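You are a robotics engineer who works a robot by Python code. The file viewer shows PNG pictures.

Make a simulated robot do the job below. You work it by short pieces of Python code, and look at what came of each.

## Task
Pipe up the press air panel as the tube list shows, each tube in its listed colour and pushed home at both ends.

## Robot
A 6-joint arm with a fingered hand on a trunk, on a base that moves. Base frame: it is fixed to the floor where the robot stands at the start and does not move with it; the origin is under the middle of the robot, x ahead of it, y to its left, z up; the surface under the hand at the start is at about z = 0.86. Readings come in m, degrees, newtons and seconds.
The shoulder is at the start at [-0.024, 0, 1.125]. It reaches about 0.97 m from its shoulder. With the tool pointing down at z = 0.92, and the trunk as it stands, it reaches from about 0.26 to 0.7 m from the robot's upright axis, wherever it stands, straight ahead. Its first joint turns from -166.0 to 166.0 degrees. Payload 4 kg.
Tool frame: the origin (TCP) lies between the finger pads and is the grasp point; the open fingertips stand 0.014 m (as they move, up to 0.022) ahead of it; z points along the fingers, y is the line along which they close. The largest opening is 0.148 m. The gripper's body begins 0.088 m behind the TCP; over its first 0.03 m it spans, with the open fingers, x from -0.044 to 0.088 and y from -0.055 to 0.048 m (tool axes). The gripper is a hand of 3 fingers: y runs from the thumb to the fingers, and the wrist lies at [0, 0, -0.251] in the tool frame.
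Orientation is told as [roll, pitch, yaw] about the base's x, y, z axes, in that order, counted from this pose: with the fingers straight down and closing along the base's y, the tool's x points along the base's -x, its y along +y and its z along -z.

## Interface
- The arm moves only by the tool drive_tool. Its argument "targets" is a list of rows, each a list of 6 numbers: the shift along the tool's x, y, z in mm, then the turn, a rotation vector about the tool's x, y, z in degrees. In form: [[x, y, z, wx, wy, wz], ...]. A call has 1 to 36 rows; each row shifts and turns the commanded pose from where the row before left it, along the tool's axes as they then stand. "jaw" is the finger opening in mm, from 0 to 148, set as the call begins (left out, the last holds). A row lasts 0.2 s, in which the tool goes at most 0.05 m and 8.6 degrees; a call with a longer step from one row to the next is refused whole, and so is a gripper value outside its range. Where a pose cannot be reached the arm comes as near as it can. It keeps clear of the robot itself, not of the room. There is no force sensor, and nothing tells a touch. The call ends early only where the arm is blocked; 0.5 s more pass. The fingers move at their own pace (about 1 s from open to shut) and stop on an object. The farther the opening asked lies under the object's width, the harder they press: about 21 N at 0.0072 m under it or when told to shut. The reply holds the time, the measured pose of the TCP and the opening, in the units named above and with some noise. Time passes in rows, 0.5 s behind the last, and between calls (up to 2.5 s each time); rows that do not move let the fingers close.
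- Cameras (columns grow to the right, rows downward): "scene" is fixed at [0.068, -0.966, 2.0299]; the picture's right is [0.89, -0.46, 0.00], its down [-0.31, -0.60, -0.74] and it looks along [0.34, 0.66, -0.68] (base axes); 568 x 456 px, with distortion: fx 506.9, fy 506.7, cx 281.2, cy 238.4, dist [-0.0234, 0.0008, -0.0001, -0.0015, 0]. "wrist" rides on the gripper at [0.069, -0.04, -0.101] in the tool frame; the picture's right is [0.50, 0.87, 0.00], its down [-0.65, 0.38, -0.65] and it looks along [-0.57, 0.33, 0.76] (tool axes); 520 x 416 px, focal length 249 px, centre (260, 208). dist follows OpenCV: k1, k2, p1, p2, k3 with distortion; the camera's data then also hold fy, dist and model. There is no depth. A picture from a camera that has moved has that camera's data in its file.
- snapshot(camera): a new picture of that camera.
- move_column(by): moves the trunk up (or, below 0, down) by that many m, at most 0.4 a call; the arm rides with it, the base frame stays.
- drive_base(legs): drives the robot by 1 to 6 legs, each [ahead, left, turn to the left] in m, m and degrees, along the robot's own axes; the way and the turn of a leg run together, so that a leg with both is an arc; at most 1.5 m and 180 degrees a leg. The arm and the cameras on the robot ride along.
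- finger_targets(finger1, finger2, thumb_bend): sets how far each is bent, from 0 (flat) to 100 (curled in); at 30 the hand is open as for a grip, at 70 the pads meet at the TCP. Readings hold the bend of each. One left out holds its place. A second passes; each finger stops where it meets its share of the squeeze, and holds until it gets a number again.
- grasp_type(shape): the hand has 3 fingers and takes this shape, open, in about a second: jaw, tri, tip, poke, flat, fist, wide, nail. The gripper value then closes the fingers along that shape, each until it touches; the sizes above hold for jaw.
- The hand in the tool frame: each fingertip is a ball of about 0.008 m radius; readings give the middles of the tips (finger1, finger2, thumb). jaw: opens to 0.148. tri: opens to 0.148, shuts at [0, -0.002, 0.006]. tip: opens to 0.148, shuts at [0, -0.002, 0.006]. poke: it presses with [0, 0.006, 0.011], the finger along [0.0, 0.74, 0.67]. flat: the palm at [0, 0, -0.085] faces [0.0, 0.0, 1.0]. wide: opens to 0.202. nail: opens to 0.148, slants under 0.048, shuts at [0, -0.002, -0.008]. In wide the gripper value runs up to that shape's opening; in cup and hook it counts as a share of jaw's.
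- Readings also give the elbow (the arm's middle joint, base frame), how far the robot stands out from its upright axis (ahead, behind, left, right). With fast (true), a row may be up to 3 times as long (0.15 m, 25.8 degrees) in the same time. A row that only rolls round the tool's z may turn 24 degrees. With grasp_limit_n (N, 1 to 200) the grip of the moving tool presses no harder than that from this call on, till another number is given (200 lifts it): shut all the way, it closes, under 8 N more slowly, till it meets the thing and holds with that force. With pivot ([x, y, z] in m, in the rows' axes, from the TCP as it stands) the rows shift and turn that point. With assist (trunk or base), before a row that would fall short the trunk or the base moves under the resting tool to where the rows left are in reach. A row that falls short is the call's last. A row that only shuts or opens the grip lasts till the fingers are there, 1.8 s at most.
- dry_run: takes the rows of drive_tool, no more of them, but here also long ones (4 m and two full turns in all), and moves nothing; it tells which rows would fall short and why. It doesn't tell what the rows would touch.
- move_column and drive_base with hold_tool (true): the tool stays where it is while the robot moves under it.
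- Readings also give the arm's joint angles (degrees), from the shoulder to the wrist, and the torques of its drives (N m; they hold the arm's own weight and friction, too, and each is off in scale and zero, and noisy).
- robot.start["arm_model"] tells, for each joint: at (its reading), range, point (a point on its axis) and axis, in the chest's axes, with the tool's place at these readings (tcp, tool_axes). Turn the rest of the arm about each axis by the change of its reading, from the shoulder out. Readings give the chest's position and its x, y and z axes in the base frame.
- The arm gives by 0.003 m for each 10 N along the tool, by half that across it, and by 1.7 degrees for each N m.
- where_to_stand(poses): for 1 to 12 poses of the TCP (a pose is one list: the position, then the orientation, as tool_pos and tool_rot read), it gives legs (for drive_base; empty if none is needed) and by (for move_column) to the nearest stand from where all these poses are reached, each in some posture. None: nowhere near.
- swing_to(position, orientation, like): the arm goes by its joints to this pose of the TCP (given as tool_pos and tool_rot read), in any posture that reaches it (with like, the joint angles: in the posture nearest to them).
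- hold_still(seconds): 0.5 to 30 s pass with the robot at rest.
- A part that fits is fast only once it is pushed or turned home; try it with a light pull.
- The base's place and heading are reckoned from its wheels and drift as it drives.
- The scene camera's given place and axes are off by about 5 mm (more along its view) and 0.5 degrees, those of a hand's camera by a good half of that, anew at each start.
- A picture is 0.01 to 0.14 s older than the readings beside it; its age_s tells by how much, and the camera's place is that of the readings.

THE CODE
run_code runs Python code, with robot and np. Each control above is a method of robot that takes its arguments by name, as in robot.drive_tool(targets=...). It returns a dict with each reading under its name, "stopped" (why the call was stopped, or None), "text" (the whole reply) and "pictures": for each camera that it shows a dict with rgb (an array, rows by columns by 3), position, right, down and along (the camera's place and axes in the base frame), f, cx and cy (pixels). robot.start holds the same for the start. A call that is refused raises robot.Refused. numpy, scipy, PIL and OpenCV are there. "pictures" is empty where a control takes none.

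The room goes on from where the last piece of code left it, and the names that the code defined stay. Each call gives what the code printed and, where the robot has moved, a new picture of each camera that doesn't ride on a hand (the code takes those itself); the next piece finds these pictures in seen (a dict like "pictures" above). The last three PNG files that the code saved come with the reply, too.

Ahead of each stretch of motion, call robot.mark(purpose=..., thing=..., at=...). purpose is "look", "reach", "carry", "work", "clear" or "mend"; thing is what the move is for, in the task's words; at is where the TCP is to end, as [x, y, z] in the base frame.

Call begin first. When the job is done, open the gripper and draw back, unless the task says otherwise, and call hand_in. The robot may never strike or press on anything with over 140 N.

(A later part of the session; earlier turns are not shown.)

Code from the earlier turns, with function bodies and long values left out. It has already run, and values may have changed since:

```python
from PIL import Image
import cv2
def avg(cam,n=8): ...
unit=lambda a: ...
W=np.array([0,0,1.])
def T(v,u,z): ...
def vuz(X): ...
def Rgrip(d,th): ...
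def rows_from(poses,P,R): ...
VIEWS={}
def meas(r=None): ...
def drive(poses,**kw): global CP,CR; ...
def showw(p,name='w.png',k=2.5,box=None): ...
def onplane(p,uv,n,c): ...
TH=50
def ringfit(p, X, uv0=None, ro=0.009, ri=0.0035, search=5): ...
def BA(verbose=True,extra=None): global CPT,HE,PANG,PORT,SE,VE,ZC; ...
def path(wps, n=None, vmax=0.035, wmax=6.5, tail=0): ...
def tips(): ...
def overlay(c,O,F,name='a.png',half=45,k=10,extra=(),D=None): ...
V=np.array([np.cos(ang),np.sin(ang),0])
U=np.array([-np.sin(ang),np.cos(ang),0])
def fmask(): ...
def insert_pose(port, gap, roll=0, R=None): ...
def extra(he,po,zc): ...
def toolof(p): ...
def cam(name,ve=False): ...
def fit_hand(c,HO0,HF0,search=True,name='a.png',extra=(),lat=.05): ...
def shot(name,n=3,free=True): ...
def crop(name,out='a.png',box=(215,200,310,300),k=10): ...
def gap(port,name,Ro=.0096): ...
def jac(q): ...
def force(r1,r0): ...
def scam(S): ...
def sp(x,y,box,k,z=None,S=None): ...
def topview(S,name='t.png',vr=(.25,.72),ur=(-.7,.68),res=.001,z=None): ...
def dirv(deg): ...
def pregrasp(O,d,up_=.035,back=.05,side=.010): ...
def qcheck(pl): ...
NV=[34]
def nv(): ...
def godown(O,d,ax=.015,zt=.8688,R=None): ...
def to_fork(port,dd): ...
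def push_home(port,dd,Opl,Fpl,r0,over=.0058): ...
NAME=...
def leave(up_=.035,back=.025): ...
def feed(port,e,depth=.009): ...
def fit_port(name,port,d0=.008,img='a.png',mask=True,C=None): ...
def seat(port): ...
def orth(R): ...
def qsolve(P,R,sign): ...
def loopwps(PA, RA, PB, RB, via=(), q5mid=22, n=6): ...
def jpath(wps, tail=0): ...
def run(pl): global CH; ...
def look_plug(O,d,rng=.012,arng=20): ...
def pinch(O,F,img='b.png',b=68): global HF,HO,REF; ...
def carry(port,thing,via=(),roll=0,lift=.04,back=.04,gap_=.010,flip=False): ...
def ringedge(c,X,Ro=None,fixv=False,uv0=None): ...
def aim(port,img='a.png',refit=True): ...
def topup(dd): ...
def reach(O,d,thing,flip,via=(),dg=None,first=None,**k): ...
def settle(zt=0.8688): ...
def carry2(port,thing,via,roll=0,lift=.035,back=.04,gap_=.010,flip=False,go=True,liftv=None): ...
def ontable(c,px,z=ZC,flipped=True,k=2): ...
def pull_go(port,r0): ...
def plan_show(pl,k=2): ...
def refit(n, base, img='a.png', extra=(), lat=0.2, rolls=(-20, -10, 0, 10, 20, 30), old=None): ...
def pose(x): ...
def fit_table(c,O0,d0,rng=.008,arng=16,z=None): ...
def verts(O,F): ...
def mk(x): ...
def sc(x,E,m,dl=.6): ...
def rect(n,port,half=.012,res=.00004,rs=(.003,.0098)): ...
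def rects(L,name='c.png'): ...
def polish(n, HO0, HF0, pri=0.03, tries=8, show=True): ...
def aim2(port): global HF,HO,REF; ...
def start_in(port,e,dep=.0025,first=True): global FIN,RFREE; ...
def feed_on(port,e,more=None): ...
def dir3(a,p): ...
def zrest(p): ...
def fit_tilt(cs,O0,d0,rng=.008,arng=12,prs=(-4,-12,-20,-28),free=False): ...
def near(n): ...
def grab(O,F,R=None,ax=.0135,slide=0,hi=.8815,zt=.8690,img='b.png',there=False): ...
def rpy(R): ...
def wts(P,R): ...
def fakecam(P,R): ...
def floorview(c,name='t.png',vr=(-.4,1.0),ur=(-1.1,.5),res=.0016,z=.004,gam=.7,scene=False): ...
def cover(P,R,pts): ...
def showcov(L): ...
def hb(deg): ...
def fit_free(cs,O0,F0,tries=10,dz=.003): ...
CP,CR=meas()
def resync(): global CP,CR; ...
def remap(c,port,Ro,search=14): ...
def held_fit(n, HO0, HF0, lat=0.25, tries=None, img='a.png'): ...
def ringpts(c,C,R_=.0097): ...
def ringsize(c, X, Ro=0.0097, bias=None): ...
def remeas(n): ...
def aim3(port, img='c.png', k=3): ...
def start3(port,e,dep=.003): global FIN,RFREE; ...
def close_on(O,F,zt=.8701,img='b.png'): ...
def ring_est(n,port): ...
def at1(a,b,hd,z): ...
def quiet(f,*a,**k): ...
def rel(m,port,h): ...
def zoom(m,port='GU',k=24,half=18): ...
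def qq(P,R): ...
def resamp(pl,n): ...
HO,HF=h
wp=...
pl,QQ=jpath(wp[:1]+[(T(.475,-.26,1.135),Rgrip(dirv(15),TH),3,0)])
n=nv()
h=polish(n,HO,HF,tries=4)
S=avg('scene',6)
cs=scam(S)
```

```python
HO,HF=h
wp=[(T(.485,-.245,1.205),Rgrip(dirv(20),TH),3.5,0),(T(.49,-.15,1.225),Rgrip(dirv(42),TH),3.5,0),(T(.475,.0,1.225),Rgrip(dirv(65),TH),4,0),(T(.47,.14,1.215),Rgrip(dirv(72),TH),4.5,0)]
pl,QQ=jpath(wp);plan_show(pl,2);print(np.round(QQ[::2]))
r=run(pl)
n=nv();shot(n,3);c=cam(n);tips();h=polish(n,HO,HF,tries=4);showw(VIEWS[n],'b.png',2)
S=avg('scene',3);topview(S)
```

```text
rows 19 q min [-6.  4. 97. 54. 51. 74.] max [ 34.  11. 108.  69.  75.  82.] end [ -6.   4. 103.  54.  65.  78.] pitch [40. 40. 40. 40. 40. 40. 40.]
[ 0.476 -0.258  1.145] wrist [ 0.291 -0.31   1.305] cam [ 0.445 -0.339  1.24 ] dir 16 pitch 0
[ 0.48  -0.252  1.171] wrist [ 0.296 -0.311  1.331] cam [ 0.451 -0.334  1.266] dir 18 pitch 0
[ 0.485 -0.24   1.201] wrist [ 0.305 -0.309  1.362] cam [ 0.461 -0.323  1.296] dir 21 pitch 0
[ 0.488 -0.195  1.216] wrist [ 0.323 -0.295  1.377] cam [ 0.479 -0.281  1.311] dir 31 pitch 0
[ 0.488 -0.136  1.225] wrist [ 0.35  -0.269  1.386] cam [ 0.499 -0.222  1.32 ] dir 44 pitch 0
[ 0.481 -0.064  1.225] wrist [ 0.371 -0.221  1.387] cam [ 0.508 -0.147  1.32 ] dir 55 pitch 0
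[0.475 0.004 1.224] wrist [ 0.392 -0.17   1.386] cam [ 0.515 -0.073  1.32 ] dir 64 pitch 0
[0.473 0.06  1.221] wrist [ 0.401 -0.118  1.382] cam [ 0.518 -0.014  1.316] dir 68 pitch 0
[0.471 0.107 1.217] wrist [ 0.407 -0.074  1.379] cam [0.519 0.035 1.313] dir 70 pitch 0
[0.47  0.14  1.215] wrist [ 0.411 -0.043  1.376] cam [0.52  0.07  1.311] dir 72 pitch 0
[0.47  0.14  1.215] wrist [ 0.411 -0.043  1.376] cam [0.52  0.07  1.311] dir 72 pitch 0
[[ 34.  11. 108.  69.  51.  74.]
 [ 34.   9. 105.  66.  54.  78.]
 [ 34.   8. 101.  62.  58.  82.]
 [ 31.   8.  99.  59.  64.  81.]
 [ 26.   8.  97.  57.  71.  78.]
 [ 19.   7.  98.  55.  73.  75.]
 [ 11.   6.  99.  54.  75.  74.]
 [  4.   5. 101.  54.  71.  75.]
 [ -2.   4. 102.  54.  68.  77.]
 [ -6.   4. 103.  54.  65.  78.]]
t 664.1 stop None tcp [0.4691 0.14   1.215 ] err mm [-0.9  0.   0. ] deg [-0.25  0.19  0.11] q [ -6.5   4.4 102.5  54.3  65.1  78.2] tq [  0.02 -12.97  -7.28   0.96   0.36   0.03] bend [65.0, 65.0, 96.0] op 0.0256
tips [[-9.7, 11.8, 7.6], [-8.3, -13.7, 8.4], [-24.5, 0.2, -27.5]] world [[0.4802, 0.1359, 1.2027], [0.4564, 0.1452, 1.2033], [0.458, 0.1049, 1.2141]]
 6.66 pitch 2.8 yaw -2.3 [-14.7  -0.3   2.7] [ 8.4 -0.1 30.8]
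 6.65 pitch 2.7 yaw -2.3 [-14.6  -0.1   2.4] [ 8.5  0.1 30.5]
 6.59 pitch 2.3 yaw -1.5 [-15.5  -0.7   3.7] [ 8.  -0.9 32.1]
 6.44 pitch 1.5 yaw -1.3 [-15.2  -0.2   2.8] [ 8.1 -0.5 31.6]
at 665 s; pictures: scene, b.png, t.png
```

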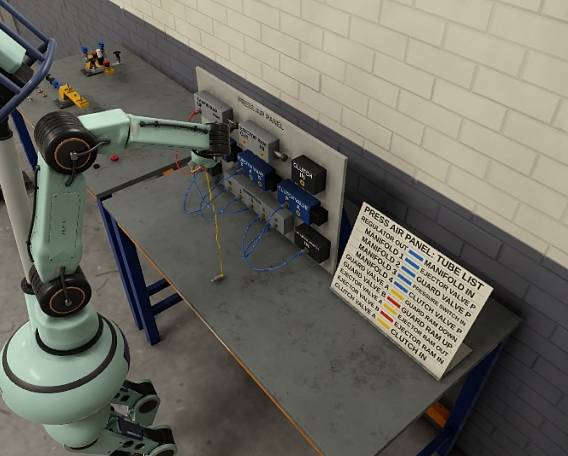

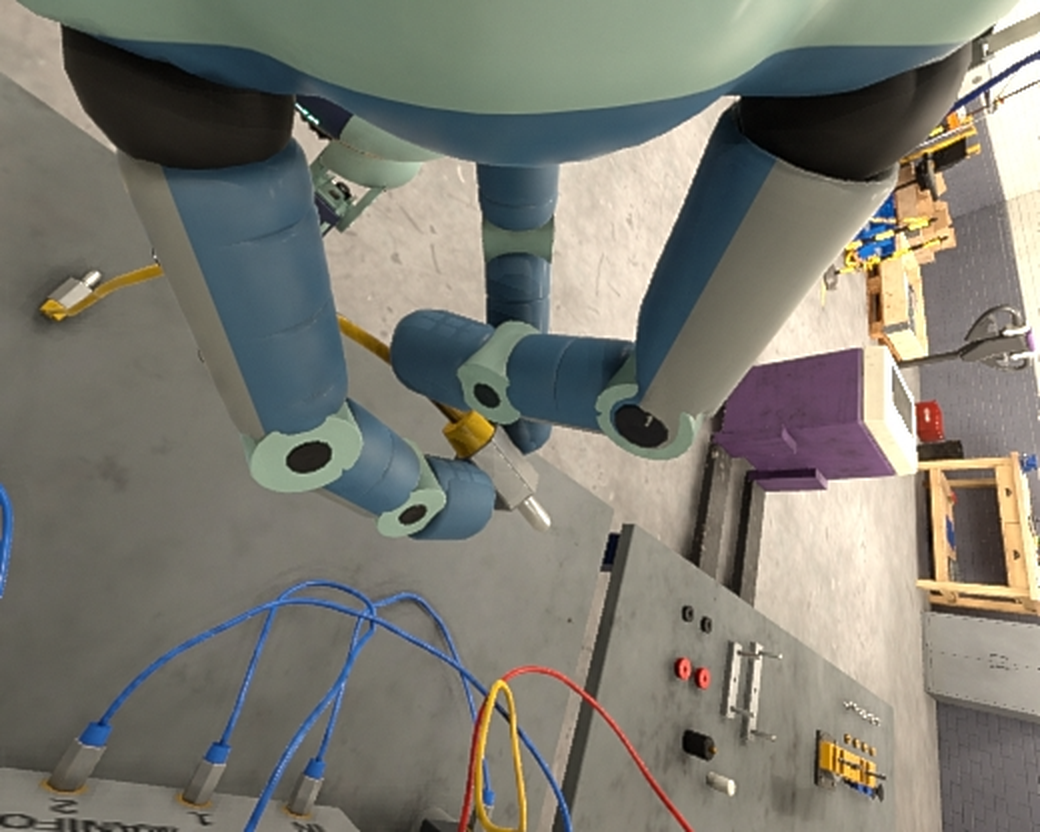

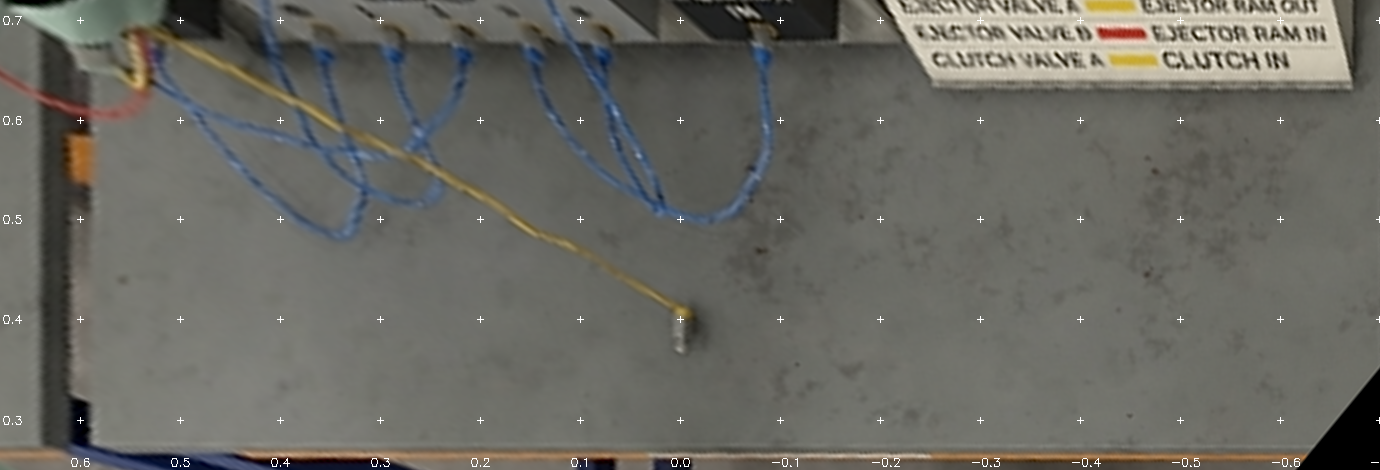

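```python
HO,HF=h
wp=[(T(.41,.27,1.15),Rgrip(dirv(80),TH),4,0),(T(.365,.365,1.06),Rgrip(dirv(85),TH),5,0)]
pl,QQ=jpath(wp);plan_show(pl,2);print(np.round(QQ[::2]))
r=run(pl)
n=nv();shot(n,3);c=cam(n);tips();h=polish(n,HO,HF,tries=4);showw(VIEWS[n],'b.png',2)
S=avg('scene',3);topview(S)
```

```text
rows 12 q min [-37.   3. 104.  55.  39.  56.] max [ -8.  14. 120.  77.  64.  77.] end [-37.  14. 120.  77.  39.  56.] pitch [40. 40. 39. 39.]
[0.463 0.154 1.208] wrist [ 0.407 -0.03   1.369] cam [0.514 0.084 1.303] dir 73 pitch 0
[0.444 0.196 1.187] wrist [0.395 0.009 1.347] cam [0.498 0.127 1.282] dir 75 pitch 0
[0.42  0.249 1.161] wrist [0.382 0.06  1.321] cam [0.477 0.184 1.256] dir 79 pitch 0
[0.399 0.294 1.128] wrist [0.37  0.102 1.287] cam [0.46  0.231 1.222] dir 81 pitch 1
[0.382 0.328 1.095] wrist [0.36  0.135 1.254] cam [0.445 0.267 1.189] dir 83 pitch 1
[0.369 0.356 1.069] wrist [0.351 0.164 1.229] cam [0.433 0.297 1.164] dir 84 pitch 0
[0.365 0.365 1.06 ] wrist [0.348 0.173 1.221] cam [0.429 0.308 1.156] dir 85 pitch 0
[[ -8.   4. 104.  55.  64.  77.]
 [-14.   3. 109.  57.  59.  76.]
 [-21.   4. 113.  60.  53.  73.]
 [-27.   7. 117.  65.  48.  68.]
 [-32.  10. 119.  70.  43.  62.]
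 [-36.  13. 120.  75.  40.  58.]]
t 668.0 stop None tcp [0.3654 0.365  1.0589] err mm [ 0.4 -0.  -1.1] deg [-0.02 -0.2  -0.19] q [-37.2  14.3 120.2  76.8  38.6  55.8] tq [ -1.3  -14.94  -5.91   0.6    0.47   0.06] bend [65.0, 65.0, 95.0] op 0.026
tips [[-9.7, 11.8, 7.6], [-8.3, -13.7, 8.4], [-24.5, 0.2, -27.5]] world [[0.3771, 0.3635, 1.0466], [0.3519, 0.3673, 1.0471], [0.3622, 0.3283, 1.0578]]
 6.85 pitch 2.6 yaw -1.8 [-15.1  -0.5   3.3] [ 8.1 -0.5 31.5]
 6.85 pitch 2.7 yaw -1.8 [-15.1  -0.6   3.5] [ 8.1 -0.6 31.6]
 6.84 pitch 2.5 yaw -1.7 [-14.9  -0.2   2.9] [ 8.3 -0.3 31.1]
 6.83 pitch 2.0 yaw -1.3 [-15.   -0.2   2.8] [ 8.2 -0.5 31.3]
at 668 s; pictures: scene, b.png, t.png
```

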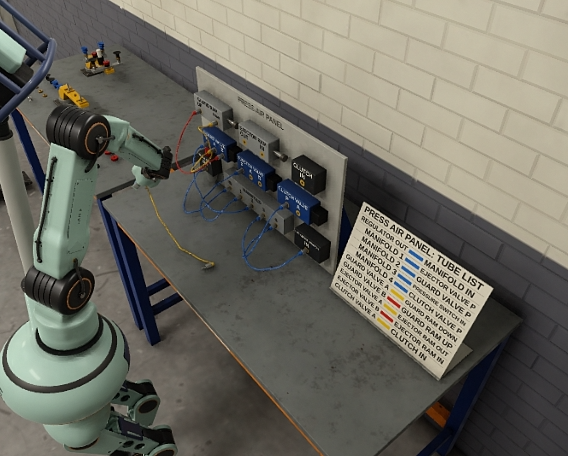

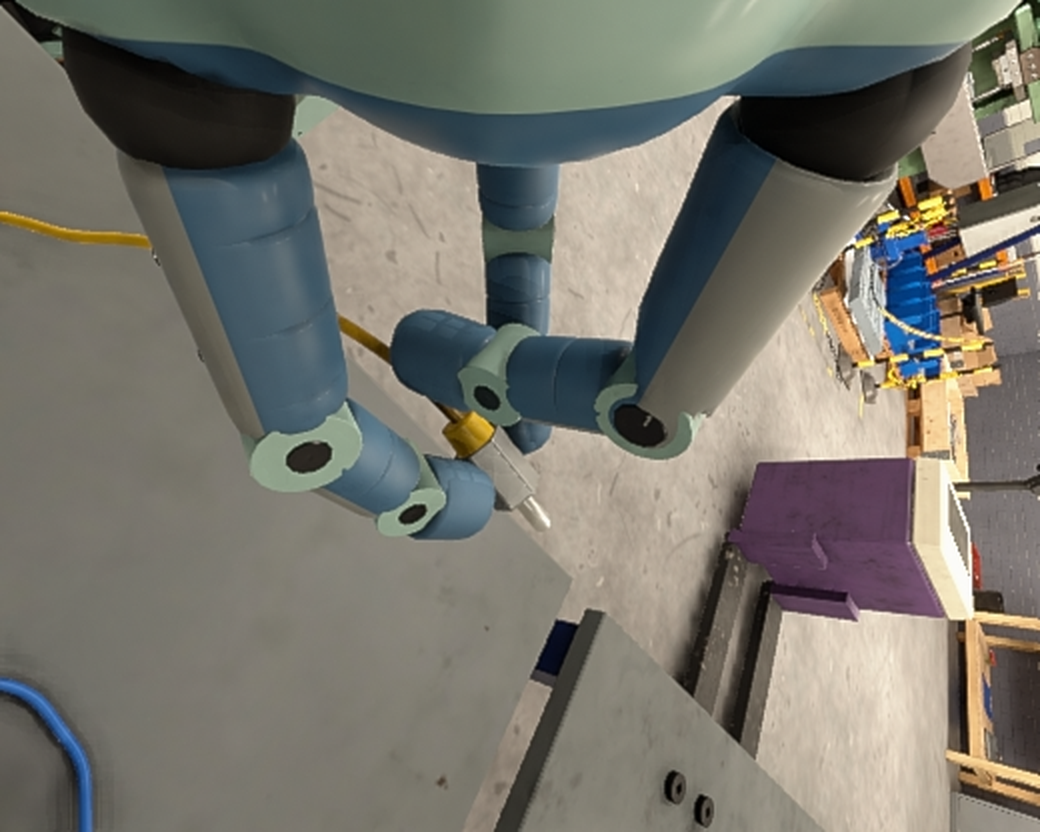

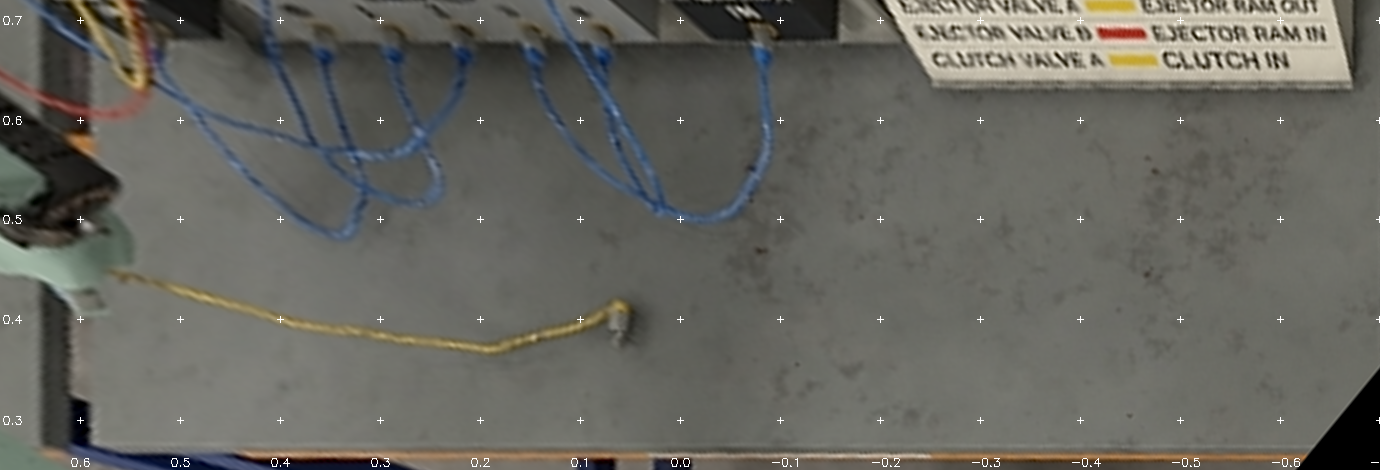

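```python
HO,HF=h
robot.mark(purpose='mend',thing='yellow tube: lay its loose end crosswise',at=[float(x) for x in T(.46,.06,1.305)])
wp=[(T(.41,.22,1.22),Rgrip(dirv(80),TH),5,0),(T(.45,.11,1.30),Rgrip(dirv(74),TH),5,0),(T(.455,.05,1.305),Rgrip(dirv(72),TH),3,0)]
pl,QQ=jpath(wp);print(np.round(QQ[::3]))
r=run(pl)
n=nv();shot(n,1);c=cam(n);tips();h=polish(n,HO,HF,tries=4);showw(VIEWS[n],'b.png',2)
S=avg('scene',1);Image.fromarray(np.clip(S['rgb'],0,255).astype(np.uint8)[100:330,150:330]).resize((900,1150),Image.BICUBIC).save('a.png')
```

```text
rows 18 q min [-36.  -1.  90.  51.  41.  58.] max [  7.  13. 120.  75.  84.  84.] end [ 7.  2. 90. 51. 84. 82.] pitch [39. 38. 39. 40. 40. 40.]
[[-36.  13. 120.  75.  41.  58.]
 [-29.   7. 119.  68.  48.  65.]
 [-20.   1. 113.  58.  58.  75.]
 [-11.  -1. 104.  53.  68.  81.]
 [ -3.  -0.  95.  51.  77.  84.]
 [  4.   1.  91.  51.  82.  83.]]
t 671.9 stop None tcp [0.4556 0.0488 1.3059] err mm [ 0.6 -1.2  0.9] deg [ 0.03 -0.22  0.11] q [ 6.6  2.5 89.8 51.2 84.2 81.8] tq [ -0.13 -12.51  -7.73   0.9    0.25   0.13] bend [65.0, 65.0, 96.0] op 0.0257
tips [[-9.7, 11.8, 7.6], [-8.3, -13.7, 8.4], [-24.5, 0.2, -27.5]] world [[0.4668, 0.0448, 1.2936], [0.443, 0.0541, 1.2941], [0.4445, 0.0137, 1.3047]]
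 6.41 pitch 2.8 yaw -0.6 [-15.   -0.4   3.3] [ 8.2 -1.  31.4]
 6.33 pitch 1.9 yaw 0.3 [-15.7  -1.5   5.2] [ 6.8 -2.7 33.4]
 6.25 pitch 2.8 yaw -0.8 [-15.   -0.4   3.2] [ 8.2 -0.9 31.3]
 5.79 pitch 1.6 yaw -2.3 [-14.6   0.6   2.2] [ 8.2  0.7 30.7]
at 673 s; pictures: scene, b.png, a.png
```

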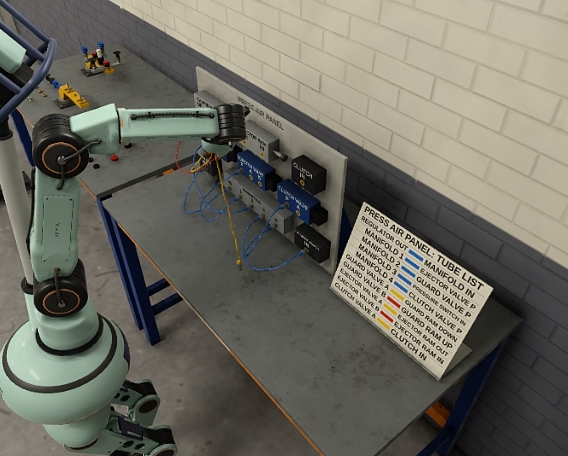

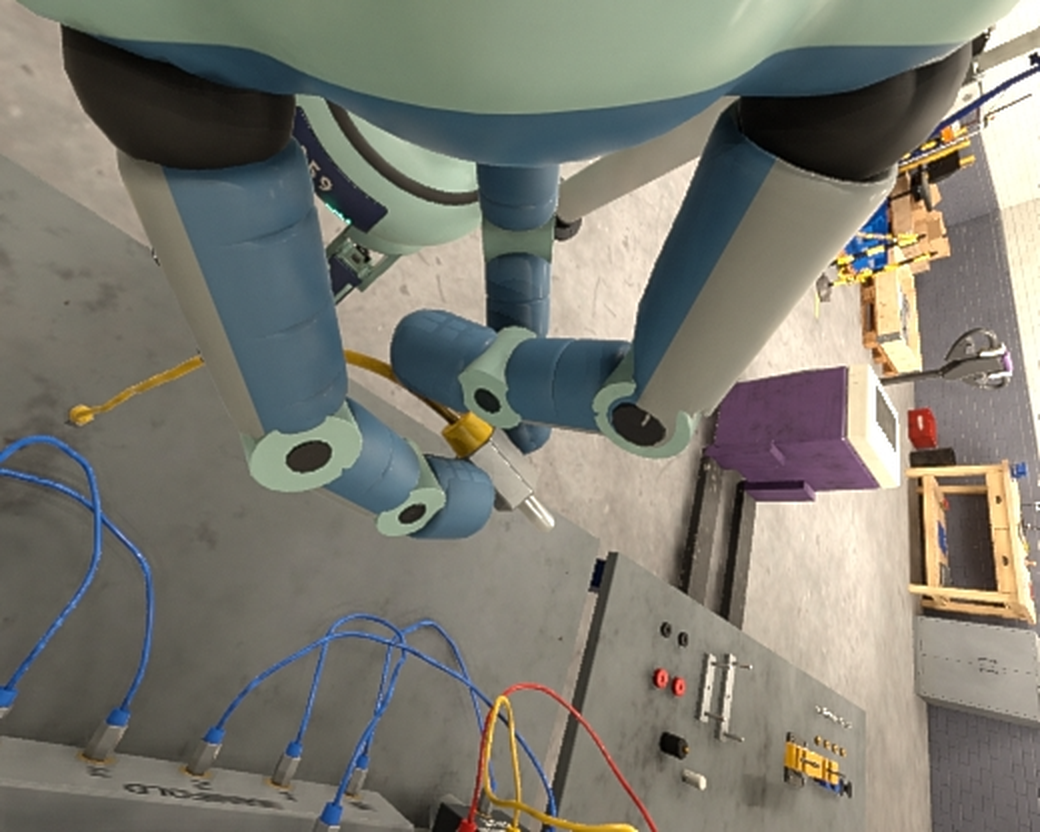

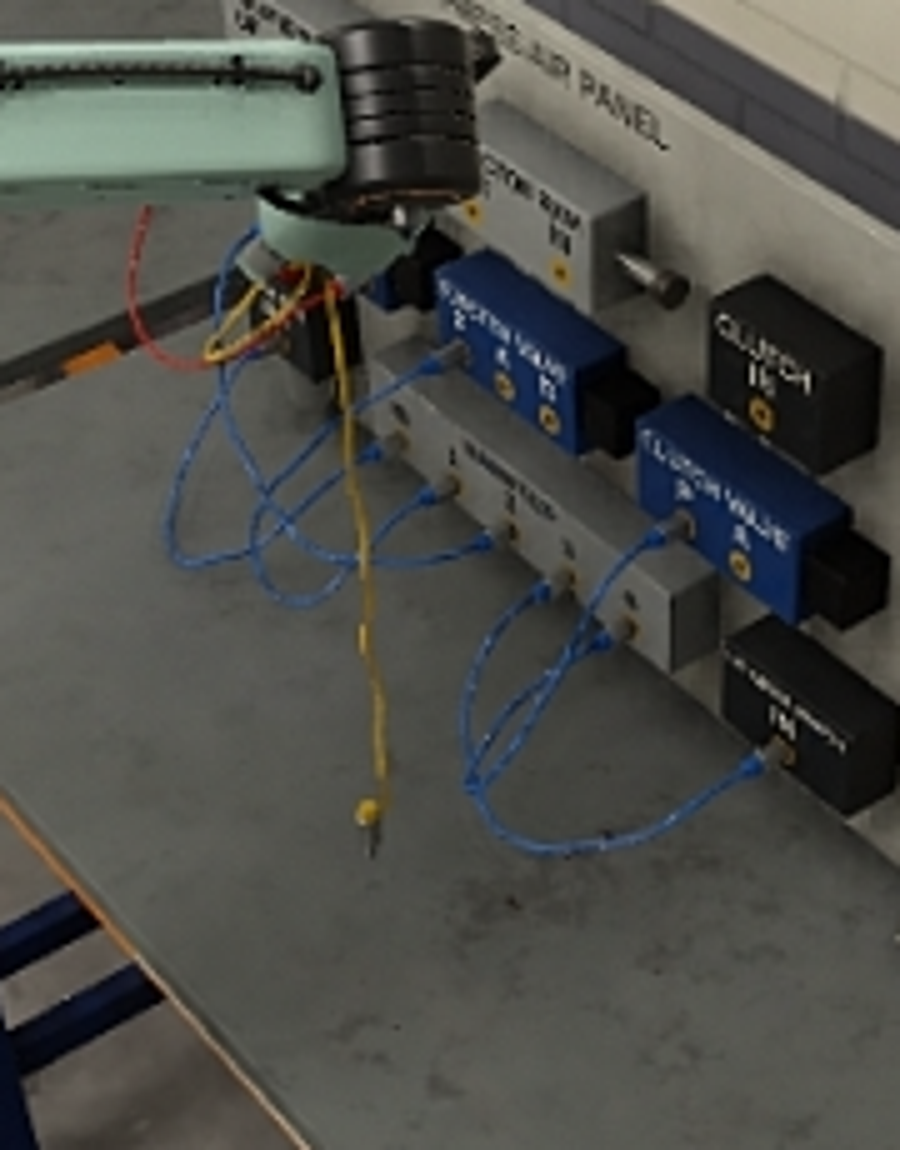

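```python
ims=[]
for i in range(3):
    n=nv();shot(n,1);S=avg('scene',1)
    a=np.clip(S['rgb'],0,255).astype(np.uint8)[240:280,220:260];b=np.clip(cam(n)['rgb'],0,255).astype(np.uint8)[::-1,::-1][188:228,20:60]
    ims.append(np.vstack([cv2.resize(a,(400,400),interpolation=cv2.INTER_CUBIC),cv2.resize(b,(400,400),interpolation=cv2.INTER_CUBIC)]))
Image.fromarray(np.hstack(ims)).save('a.png')
```

```text
at 677 s; pictures: a.png
```

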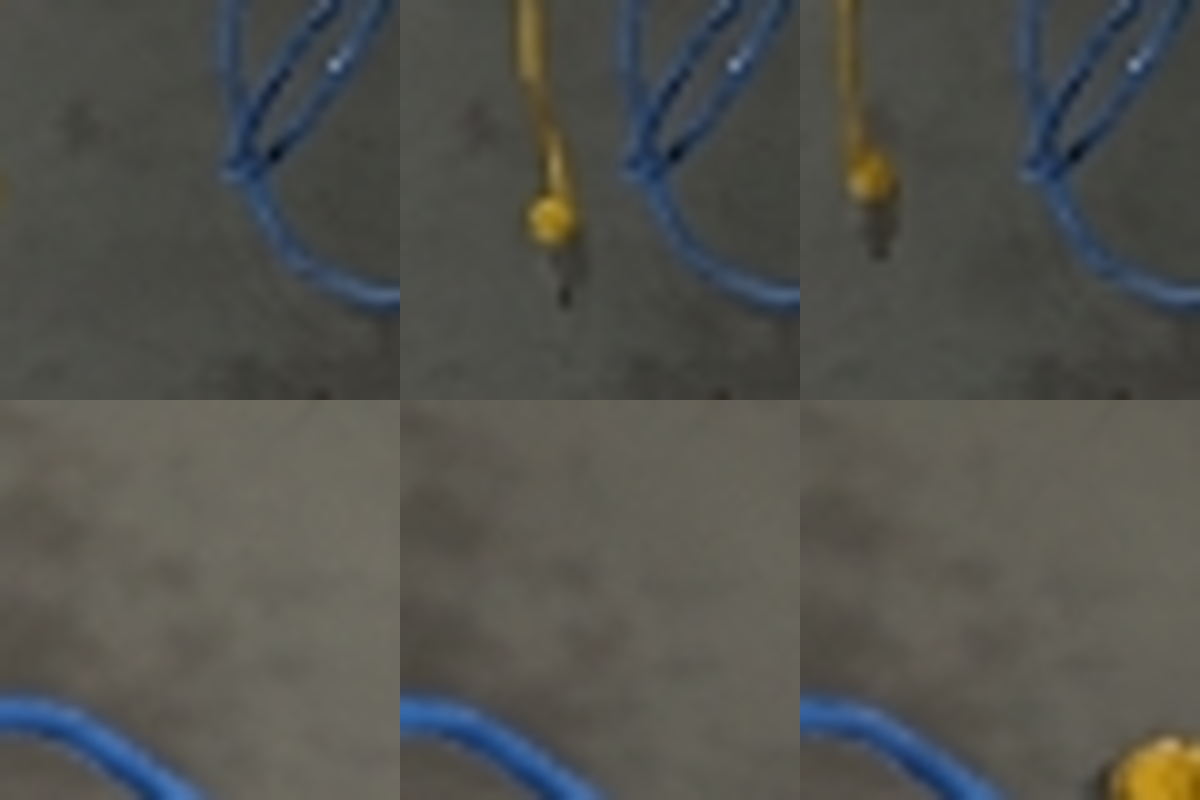

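```python
for px in((224.4,271),(236.5,270),(228,265.5),(229,268)):
    print(px,[np.round(vuz(onplane(cs,np.array(px,float),W,z)),3).tolist() for z in(.86,.89,.92,.95)])
c=cam('W%d'%(NV[0]-3))
print([np.round(vuz(onplane(c,np.array([519-40.5,415-207.]),W,z)),3).tolist() for z in(.9,.93,.96,.99)])
```

```text
(224.4, 271) [[0.429, 0.013, 0.86], [0.414, -0.012, 0.89], [0.4, -0.037, 0.92], [0.385, -0.062, 0.95]]
(236.5, 270) [[0.461, -0.007, 0.86], [0.446, -0.032, 0.89], [0.43, -0.057, 0.92], [0.415, -0.081, 0.95]]
(228, 265.5) [[0.452, 0.026, 0.86], [0.437, 0.001, 0.89], [0.421, -0.025, 0.92], [0.406, -0.05, 0.95]]
(229, 268) [[0.448, 0.015, 0.86], [0.433, -0.01, 0.89], [0.418, -0.035, 0.92], [0.403, -0.06, 0.95]]
[[0.44, -0.054, 0.9], [0.444, -0.052, 0.93], [0.447, -0.05, 0.96], [0.451, -0.048, 0.99]]
at 677 s; pictures: none, as the robot has not moved
```

```python
wp=[(T(.42,-.045,1.275),Rgrip(dirv(80),TH),6,0),(T(.415,-.03,1.258),Rgrip(dirv(82),TH),2.5,0),(T(.41,.09,1.228),Rgrip(dirv(84),TH),6,0),(T(.41,.16,1.18),Rgrip(dirv(84),TH),3,0),(T(.415,.225,1.11),Rgrip(dirv(78),TH),3,0)]
pl,QQ=jpath(wp);print(np.round(QQ[::3]))
r=run(pl)
n=nv();shot(n,2);c=cam(n);tips();h=polish(n,HO,HF,tries=4);showw(VIEWS[n],'b.png',2)
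S=avg('scene',2);topview(S)
```

```text
rows 25 q min [-17.   2.  88.  48.  51.  62.] max [ 19.   8. 119.  65.  97.  81.] end [-17.   7. 119.  65.  51.  62.] pitch [40. 41. 40. 40. 40. 40. 40. 39. 40.]
[[  8.   3.  90.  51.  85.  81.]
 [ 12.   4.  90.  50.  89.  76.]
 [ 17.   7.  88.  49.  95.  69.]
 [ 18.   8.  90.  48.  96.  64.]
 [ 12.   5.  97.  49.  90.  65.]
 [  4.   2. 102.  50.  83.  67.]
 [ -4.   3. 108.  53.  73.  67.]
 [-12.   4. 115.  59.  61.  64.]
 [-17.   7. 119.  65.  51.  62.]]
t 685.3 stop None tcp [0.4151 0.2261 1.1092] err mm [ 0.1  1.1 -0.8] deg [-0.37  0.18  0.11] q [-17.7   7.2 118.5  64.1  51.   62.6] tq [ -0.17 -13.86  -5.96   0.69   0.44   0.03] bend [65.0, 65.0, 96.0] op 0.0257
tips [[-10.1, 12.1, 7.8], [-8.3, -13.7, 8.4], [-24.5, 0.2, -27.5]] world [[0.4268, 0.223, 1.0964], [0.4019, 0.2299, 1.0975], [0.4077, 0.19, 1.1084]]
 6.64 pitch 5.4 yaw -0.8 [-15.   -0.5   3. ] [ 9.2 -0.9 30.4]
 6.37 pitch 4.2 yaw 0.2 [-15.   -0.8   3.4] [ 8.4 -1.7 31.1]
 5.92 pitch 4.7 yaw -2.6 [-15.1  -0.5   3.5] [ 8.7  0.1 31.1]
 5.47 pitch -0.7 yaw 0.2 [-15.5  -1.2   4.7] [ 5.7 -2.1 33.8]
at 686 s; pictures: scene, b.png, t.png
```

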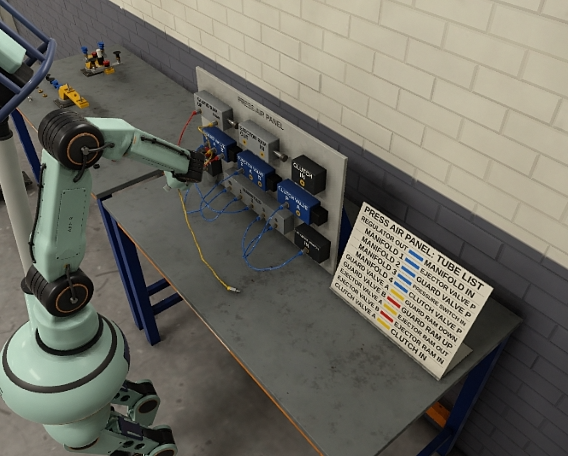

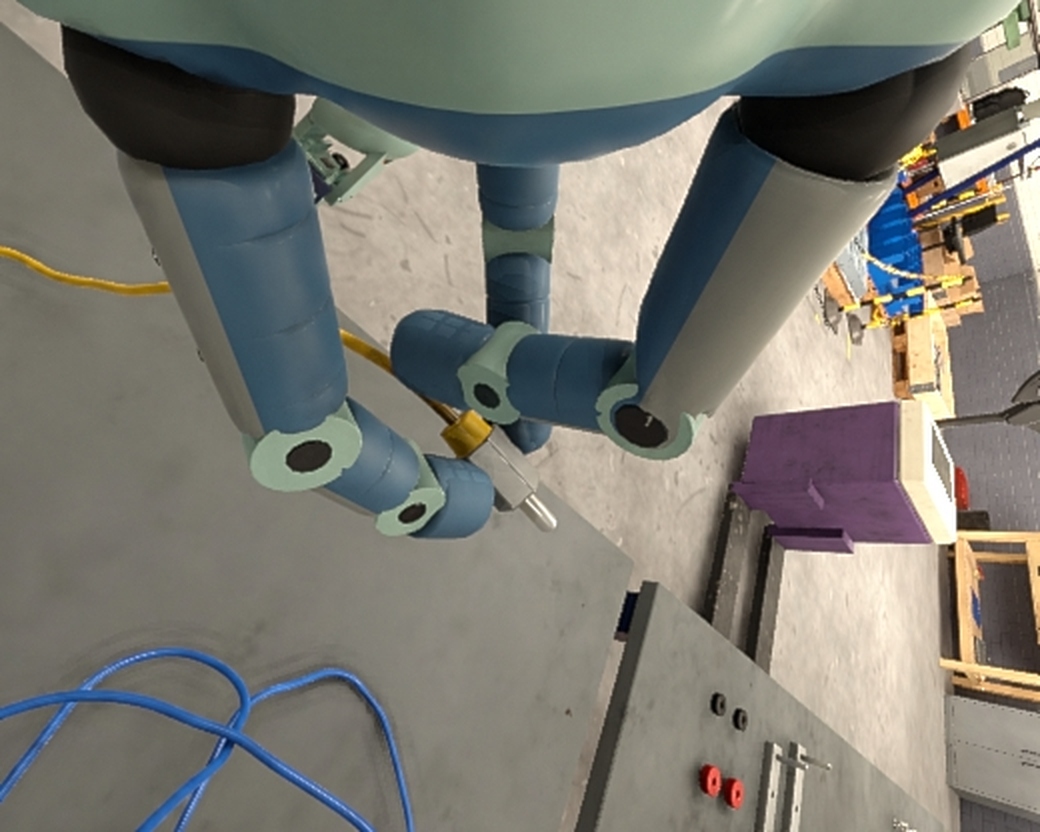

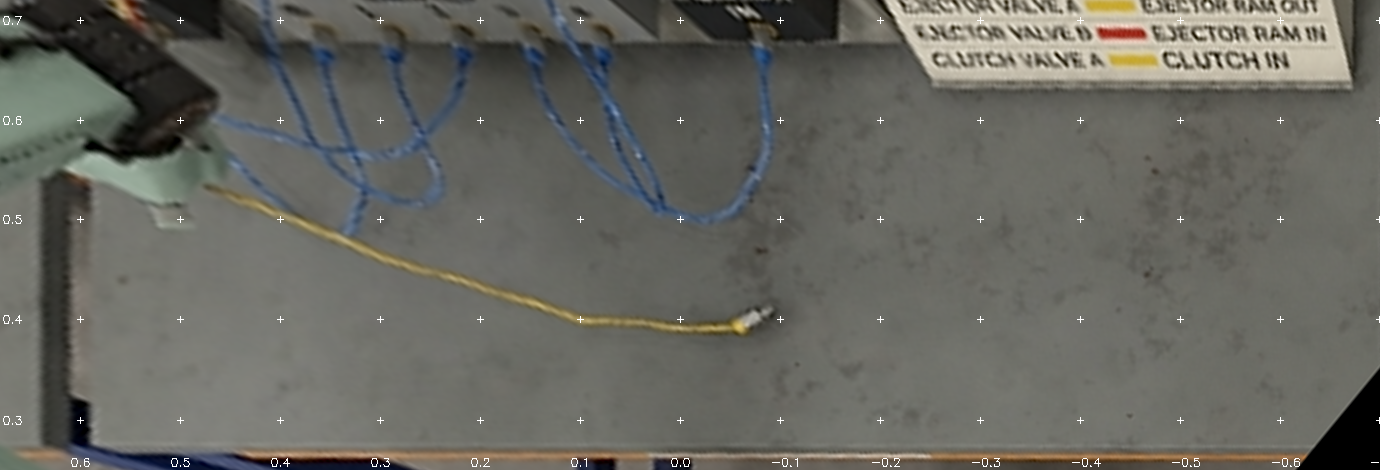

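```python
HO,HF=h
Pg,Rg=insert_pose('EA',.013,-4);print(qq(Pg,Rg))
robot.mark(purpose='carry',thing='yellow tube to EJECTOR VALVE A',at=[float(x) for x in Pg])
pl,QQ=jpath([(T(.455,.165,1.115),Rgrip(dirv(40),TH),4,0),(Pg-.055*V+.02*W-.003*U,Rg,4,1),(Pg,Rg,4,1)]);plan_show(pl,2);print(np.round(QQ[::2]))
r=run(pl)
n=nv();shot(n,6,free=False);c=cam(n);tips()
C1,C0=ring_est(n,'EA')
h=polish(n,HO,HF,pri=.08);P,R=c['T'];overlay(c,P+R@h[0],R@h[1],'a.png',extra=[C1])
showw(VIEWS[n],'b.png',2)
```

```text
[[-31, 18, 106, -72, 19, -101], [-31, 18, 106, 108, -19, 79]]
rows 20 q min [-32.  -2. 106.  67. -20.  62.] max [-17.  18. 130. 108.  49.  82.] end [-31.  18. 106. 108. -19.  79.] pitch [40. 40. 40. 43. 45. 45. 45.]
[0.418 0.22  1.11 ] wrist [0.367 0.035 1.271] cam [0.471 0.152 1.206] dir 75 pitch 0
[0.426 0.208 1.111] wrist [0.348 0.031 1.272] cam [0.468 0.133 1.207] dir 66 pitch 0
[0.437 0.192 1.113] wrist [0.329 0.032 1.273] cam [0.465 0.11  1.208] dir 56 pitch 0
[0.449 0.174 1.114] wrist [0.313 0.038 1.275] cam [0.461 0.088 1.21 ] dir 45 pitch 0
[0.471 0.16  1.112] wrist [0.313 0.057 1.278] cam [0.467 0.076 1.209] dir 33 pitch -1
[0.5   0.15  1.105] wrist [0.329 0.089 1.278] cam [0.481 0.072 1.206] dir 21 pitch -4
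[0.529 0.14  1.099] wrist [0.352 0.123 1.277] cam [0.495 0.071 1.203] dir 8 pitch -5
[0.554 0.135 1.092] wrist [0.378 0.145 1.271] cam [0.513 0.073 1.197] dir 1 pitch -5
[0.576 0.137 1.084] wrist [0.401 0.147 1.263] cam [0.535 0.074 1.189] dir 0 pitch -6
[0.594 0.137 1.078] wrist [0.418 0.147 1.257] cam [0.552 0.075 1.183] dir 0 pitch -5
[0.6   0.138 1.076] wrist [0.424 0.148 1.254] cam [0.559 0.075 1.18 ] dir 0 pitch -5
[[-17.   6. 120.  67.  49.  62.]
 [-17.   3. 124.  72.  43.  63.]
 [-17.   1. 127.  78.  35.  65.]
 [-19.  -1. 130.  86.  27.  66.]
 [-22.  -1. 129.  92.  15.  70.]
 [-27.   2. 125.  97.   1.  75.]
 [-31.   6. 120. 102. -12.  80.]
 [-32.  11. 114. 105. -20.  82.]
 [-32.  14. 110. 107. -19.  81.]
 [-31.  17. 107. 107. -19.  79.]]
t 690.8 stop None tcp [0.5998 0.1354 1.0745] err mm [-0.4 -2.5 -1.3] deg [-0.14  0.17  0.19] q [-30.4  18.1 105.9 108.4 -18.8  77.6] tq [ -1.1  -17.8   -6.84  -0.25   0.26   0.08] bend [65.0, 65.0, 96.0] op 0.0256
tips [[-10.1, 12.1, 7.8], [-8.3, -13.7, 8.4], [-24.5, 0.2, -27.5]] world [[0.5982, 0.1224, 1.0628], [0.5995, 0.1482, 1.0617], [0.563, 0.1347, 1.077]]
los [ 0.52  0.39 -0.76] plane [-0.   0.8 -3.6] size [-0.6  0.4 -2.8] free blur 0.26 [ 0.6  1.3 -4.5] 120
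 5.46 pitch 8.7 yaw -1.2 [-14.6  -0.7   3.1] [10.1 -0.9 29.2]
 5.45 pitch 8.6 yaw -1.7 [-14.5  -0.5   2.9] [10.1 -0.5 29. ]
 5.41 pitch 8.8 yaw -1.5 [-14.5  -0.4   2.9] [10.2 -0.5 28.9]
 5.37 pitch 9.0 yaw -1.2 [-14.6  -0.7   3.2] [10.2 -0.9 29.1]
at 691 s; pictures: scene, a.png, b.png
```

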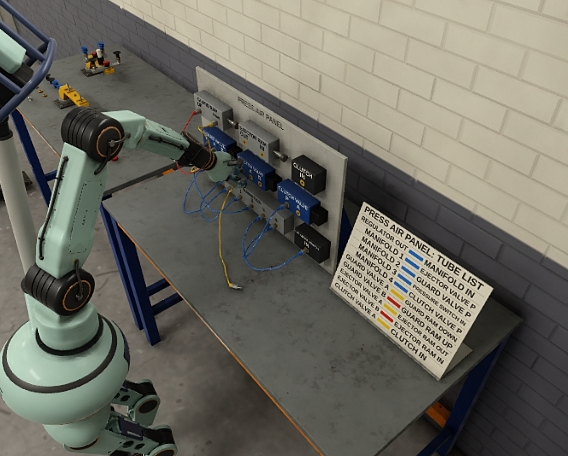

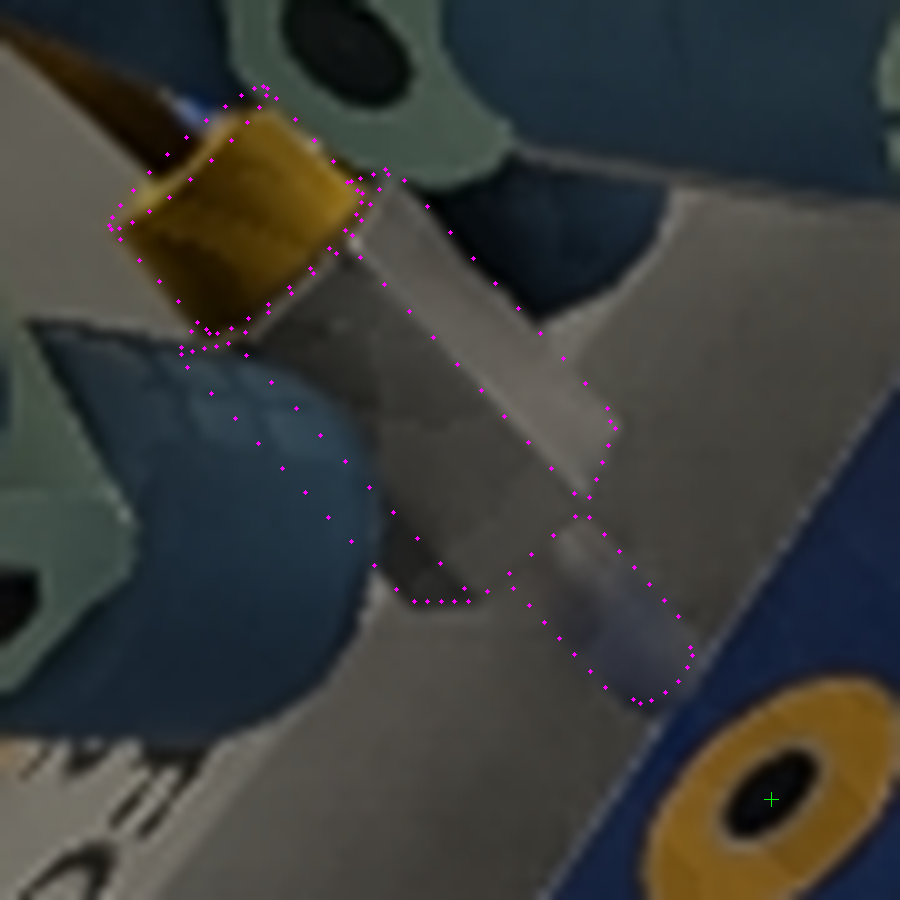

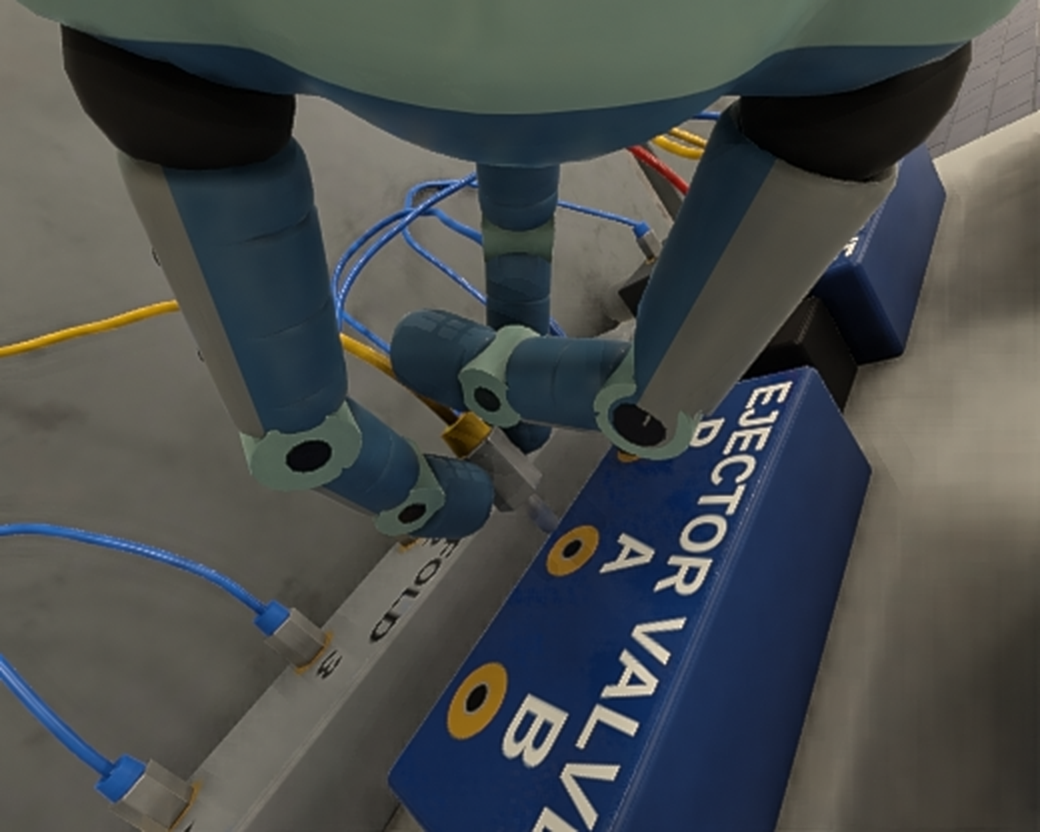

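```python
def pairdepth(n,pa,pb,sp):
    c=cam(n);Cs=[]
    for p in(pa,pb):
        X=PORT[p];uv=ringfit(c,X,None,search=14)[0];Cs.append(ringedge(c,onplane(c,uv,V,PORT[pa]@V))[0])
    rs=[unit(C-c['position']) for C in Cs];v0=PORT[pa]@V-c['position']@V;X=[r*v0/(r@V) for r in rs];dd=vuz(X[0]-X[1]);k=sp/abs(dd[1])
    C=c['position']+k*X[0];print('spacing',np.round(dd*1000,2),'-> ring',np.round(vuz(C-PORT[pa])*1000,1));return C
Cp=pairdepth(n,'EA','EB',.048)
ring_est(n,'EB');
# same check on stored pictures of the guard valve
pairdepth('W163','GA','GB',.048);ring_est('W163','GA')
pairdepth('W58','EP','EA',.048);ring_est('W58','EP')
pairdepth('W91','GP','GA',.048);ring_est('W91','GP');
```

```text
spacing [ 0.   49.3   0.63] -> ring [-2.2 -0.8 -0.3]
los [ 0.56  0.09 -0.82] plane [-0.  -0.4 -4.2] size [-1.7 -0.6 -1.7] free blur 0.07 [-1.9 -0.7 -1.5] 120
spacing [-0.   49.74  0.22] -> ring [-3.4  2.8  0.1]
los [ 0.6   0.42 -0.68] plane [-0.   5.2 -3.8] size [-1.6  4.1 -2. ] free blur 0.18 [-1.   4.5 -2.7] 120
spacing [-0.   49.69  0.36] -> ring [-3.1  3.4  0.6]
los [ 0.56  0.4  -0.72] plane [-0.   5.6 -3.4] size [-2.1  4.1 -0.8] free blur 0.19 [-1.5  4.6 -1.6] 107
spacing [ 0.   49.76  0.24] -> ring [-3.4  2.1  0.4]
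los [ 0.58  0.43 -0.69] plane [-0.   4.6 -3.7] size [-1.7  3.3 -1.7] free blur 0.10 [-1.7  3.3 -1.7] 120
at 691 s; pictures: none, as the robot has not moved
```

```python
HO,HF=h;REF=n;r_=unit(C1-c['position']);CW=C1-r_*(.0015/(r_@V));PORT['EA']=CW.copy()
robot.mark(purpose='work',thing='push the tube home in '+NAME['EA'],at=[float(x) for x in CP+.025*V])
Pg,Rg=insert_pose('EA',.0035,-4);Pg=Pg+.5*(CP-meas()[0])*[1,1,1];print(np.round(vuz(Pg-CP)*1000,1),qq(Pg,Rg))
RFREE=drive(path([(Pg,Rg,3.2)]));tips()
n=nv();shot(n,6,free=False);h=polish(n,HO,HF,pri=.12);HO,HF=h
ring_est(n,'EA');pairdepth(n,'EA','EB',.048)
e=aim3('EA','a.png')
```

```text
[ 9.3  0.9 -0.8] [[-30, 20, 102, -55, 20, -120], [-30, 20, 102, 125, -20, 60]]
t 692.1 stop None tcp [0.6093 0.1385 1.0739] err mm [-0.2 -0.2 -1.1] deg [-0.01  0.02 -0.3 ] q [-30.   19.7 101.5 125.1 -20.6  60.8] tq [ -1.17 -17.56  -7.18  -0.19   0.3    0.08] bend [65.0, 65.0, 96.0] op 0.0255
tips [[-10.1, 12.1, 7.8], [-8.3, -13.7, 8.4], [-24.5, 0.2, -27.5]] world [[0.6071, 0.1255, 1.0622], [0.6084, 0.1514, 1.0612], [0.5728, 0.1379, 1.0785]]
 6.29 pitch 12.1 yaw -3.4 [-14.8  -0.7   3.3] [11.4  0.2 28.3]
 6.24 pitch 11.9 yaw -3.3 [-14.8  -0.6   3.1] [11.4  0.3 28.2]
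 6.24 pitch 12.0 yaw -3.3 [-14.8  -0.7   3.3] [11.3  0.2 28.3]
 6.24 pitch 11.7 yaw -3.2 [-14.8  -0.5   3. ] [11.4  0.3 28.1]
los [ 0.45  0.39 -0.8 ] plane [-0.  -0.6  1.1] size [ 1.2  0.4 -1. ] free blur 0.30 [ 2.5  1.5 -3.4] 114
spacing [ 0.   47.91  0.72] -> ring [ 0.1 -0.4  0.8]
W294 ring moved [ 0.5 -0.1  0.2] port - tip mm [ 4.01 -1.37 -0.71] axis left -1.9 up 3.5
at 692 s; pictures: scene, a.png
```

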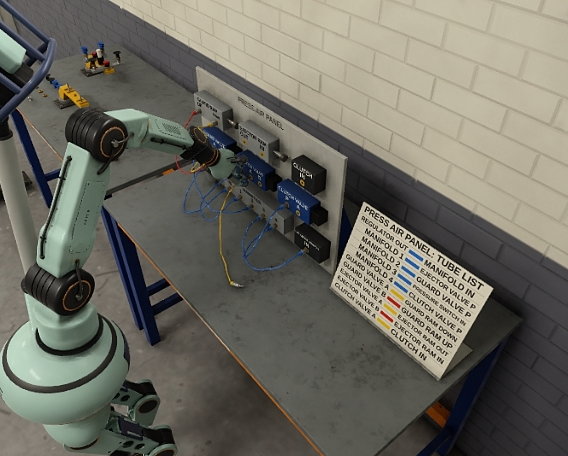

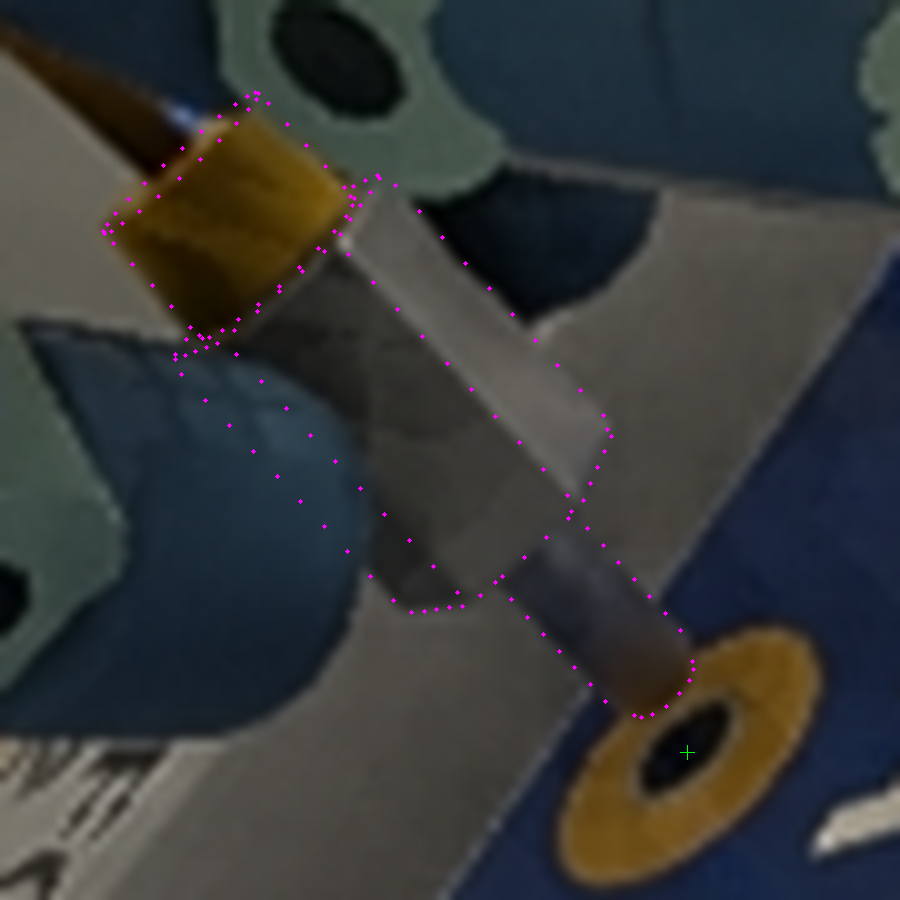

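```python
lat=e-(e@V)*V
RFREE=drive([(CP+lat*min(1,k*1.7)+k*.0031*V,CR) for k in(.35,.7,1)]);tips()
n=nv();shot(n,5,free=False);h=polish(n,HO,HF,pri=.12);HO,HF=h
e=aim3('EA','a.png');Image.fromarray(zoom(n,'EA',16)).save('b.png')
```

```text
t 693.1 stop None tcp [0.6114 0.137  1.0752] err mm [-1.3 -0.3  0.9] deg [-0.01 -0.08 -0.29] q [-29.6  20.  101.  125.6 -20.3  60.1] tq [ -0.96 -17.83  -7.24  -0.17   0.4    0.06] bend [65.0, 65.0, 95.0] op 0.0259
tips [[-10.1, 12.1, 7.8], [-8.3, -13.7, 8.4], [-24.5, 0.2, -27.5]] world [[0.6092, 0.124, 1.0635], [0.6104, 0.1498, 1.0625], [0.5748, 0.1364, 1.0797]]
 6.47 pitch 13.1 yaw -4.0 [-14.8  -0.5   2.8] [12.   0.8 27.4]
 6.46 pitch 13.2 yaw -4.0 [-15.   -0.8   3.5] [11.8  0.4 28.1]
 6.45 pitch 13.3 yaw -4.2 [-14.8  -0.6   3. ] [12.   0.7 27.6]
 6.45 pitch 13.1 yaw -3.9 [-14.8  -0.5   2.8] [12.   0.8 27.4]
W296 ring moved [0.8 0.5 0.7] port - tip mm [ 1.42  2.24 -1.86] axis left -2.4 up 4.6
at 693 s; pictures: scene, a.png, b.png
```

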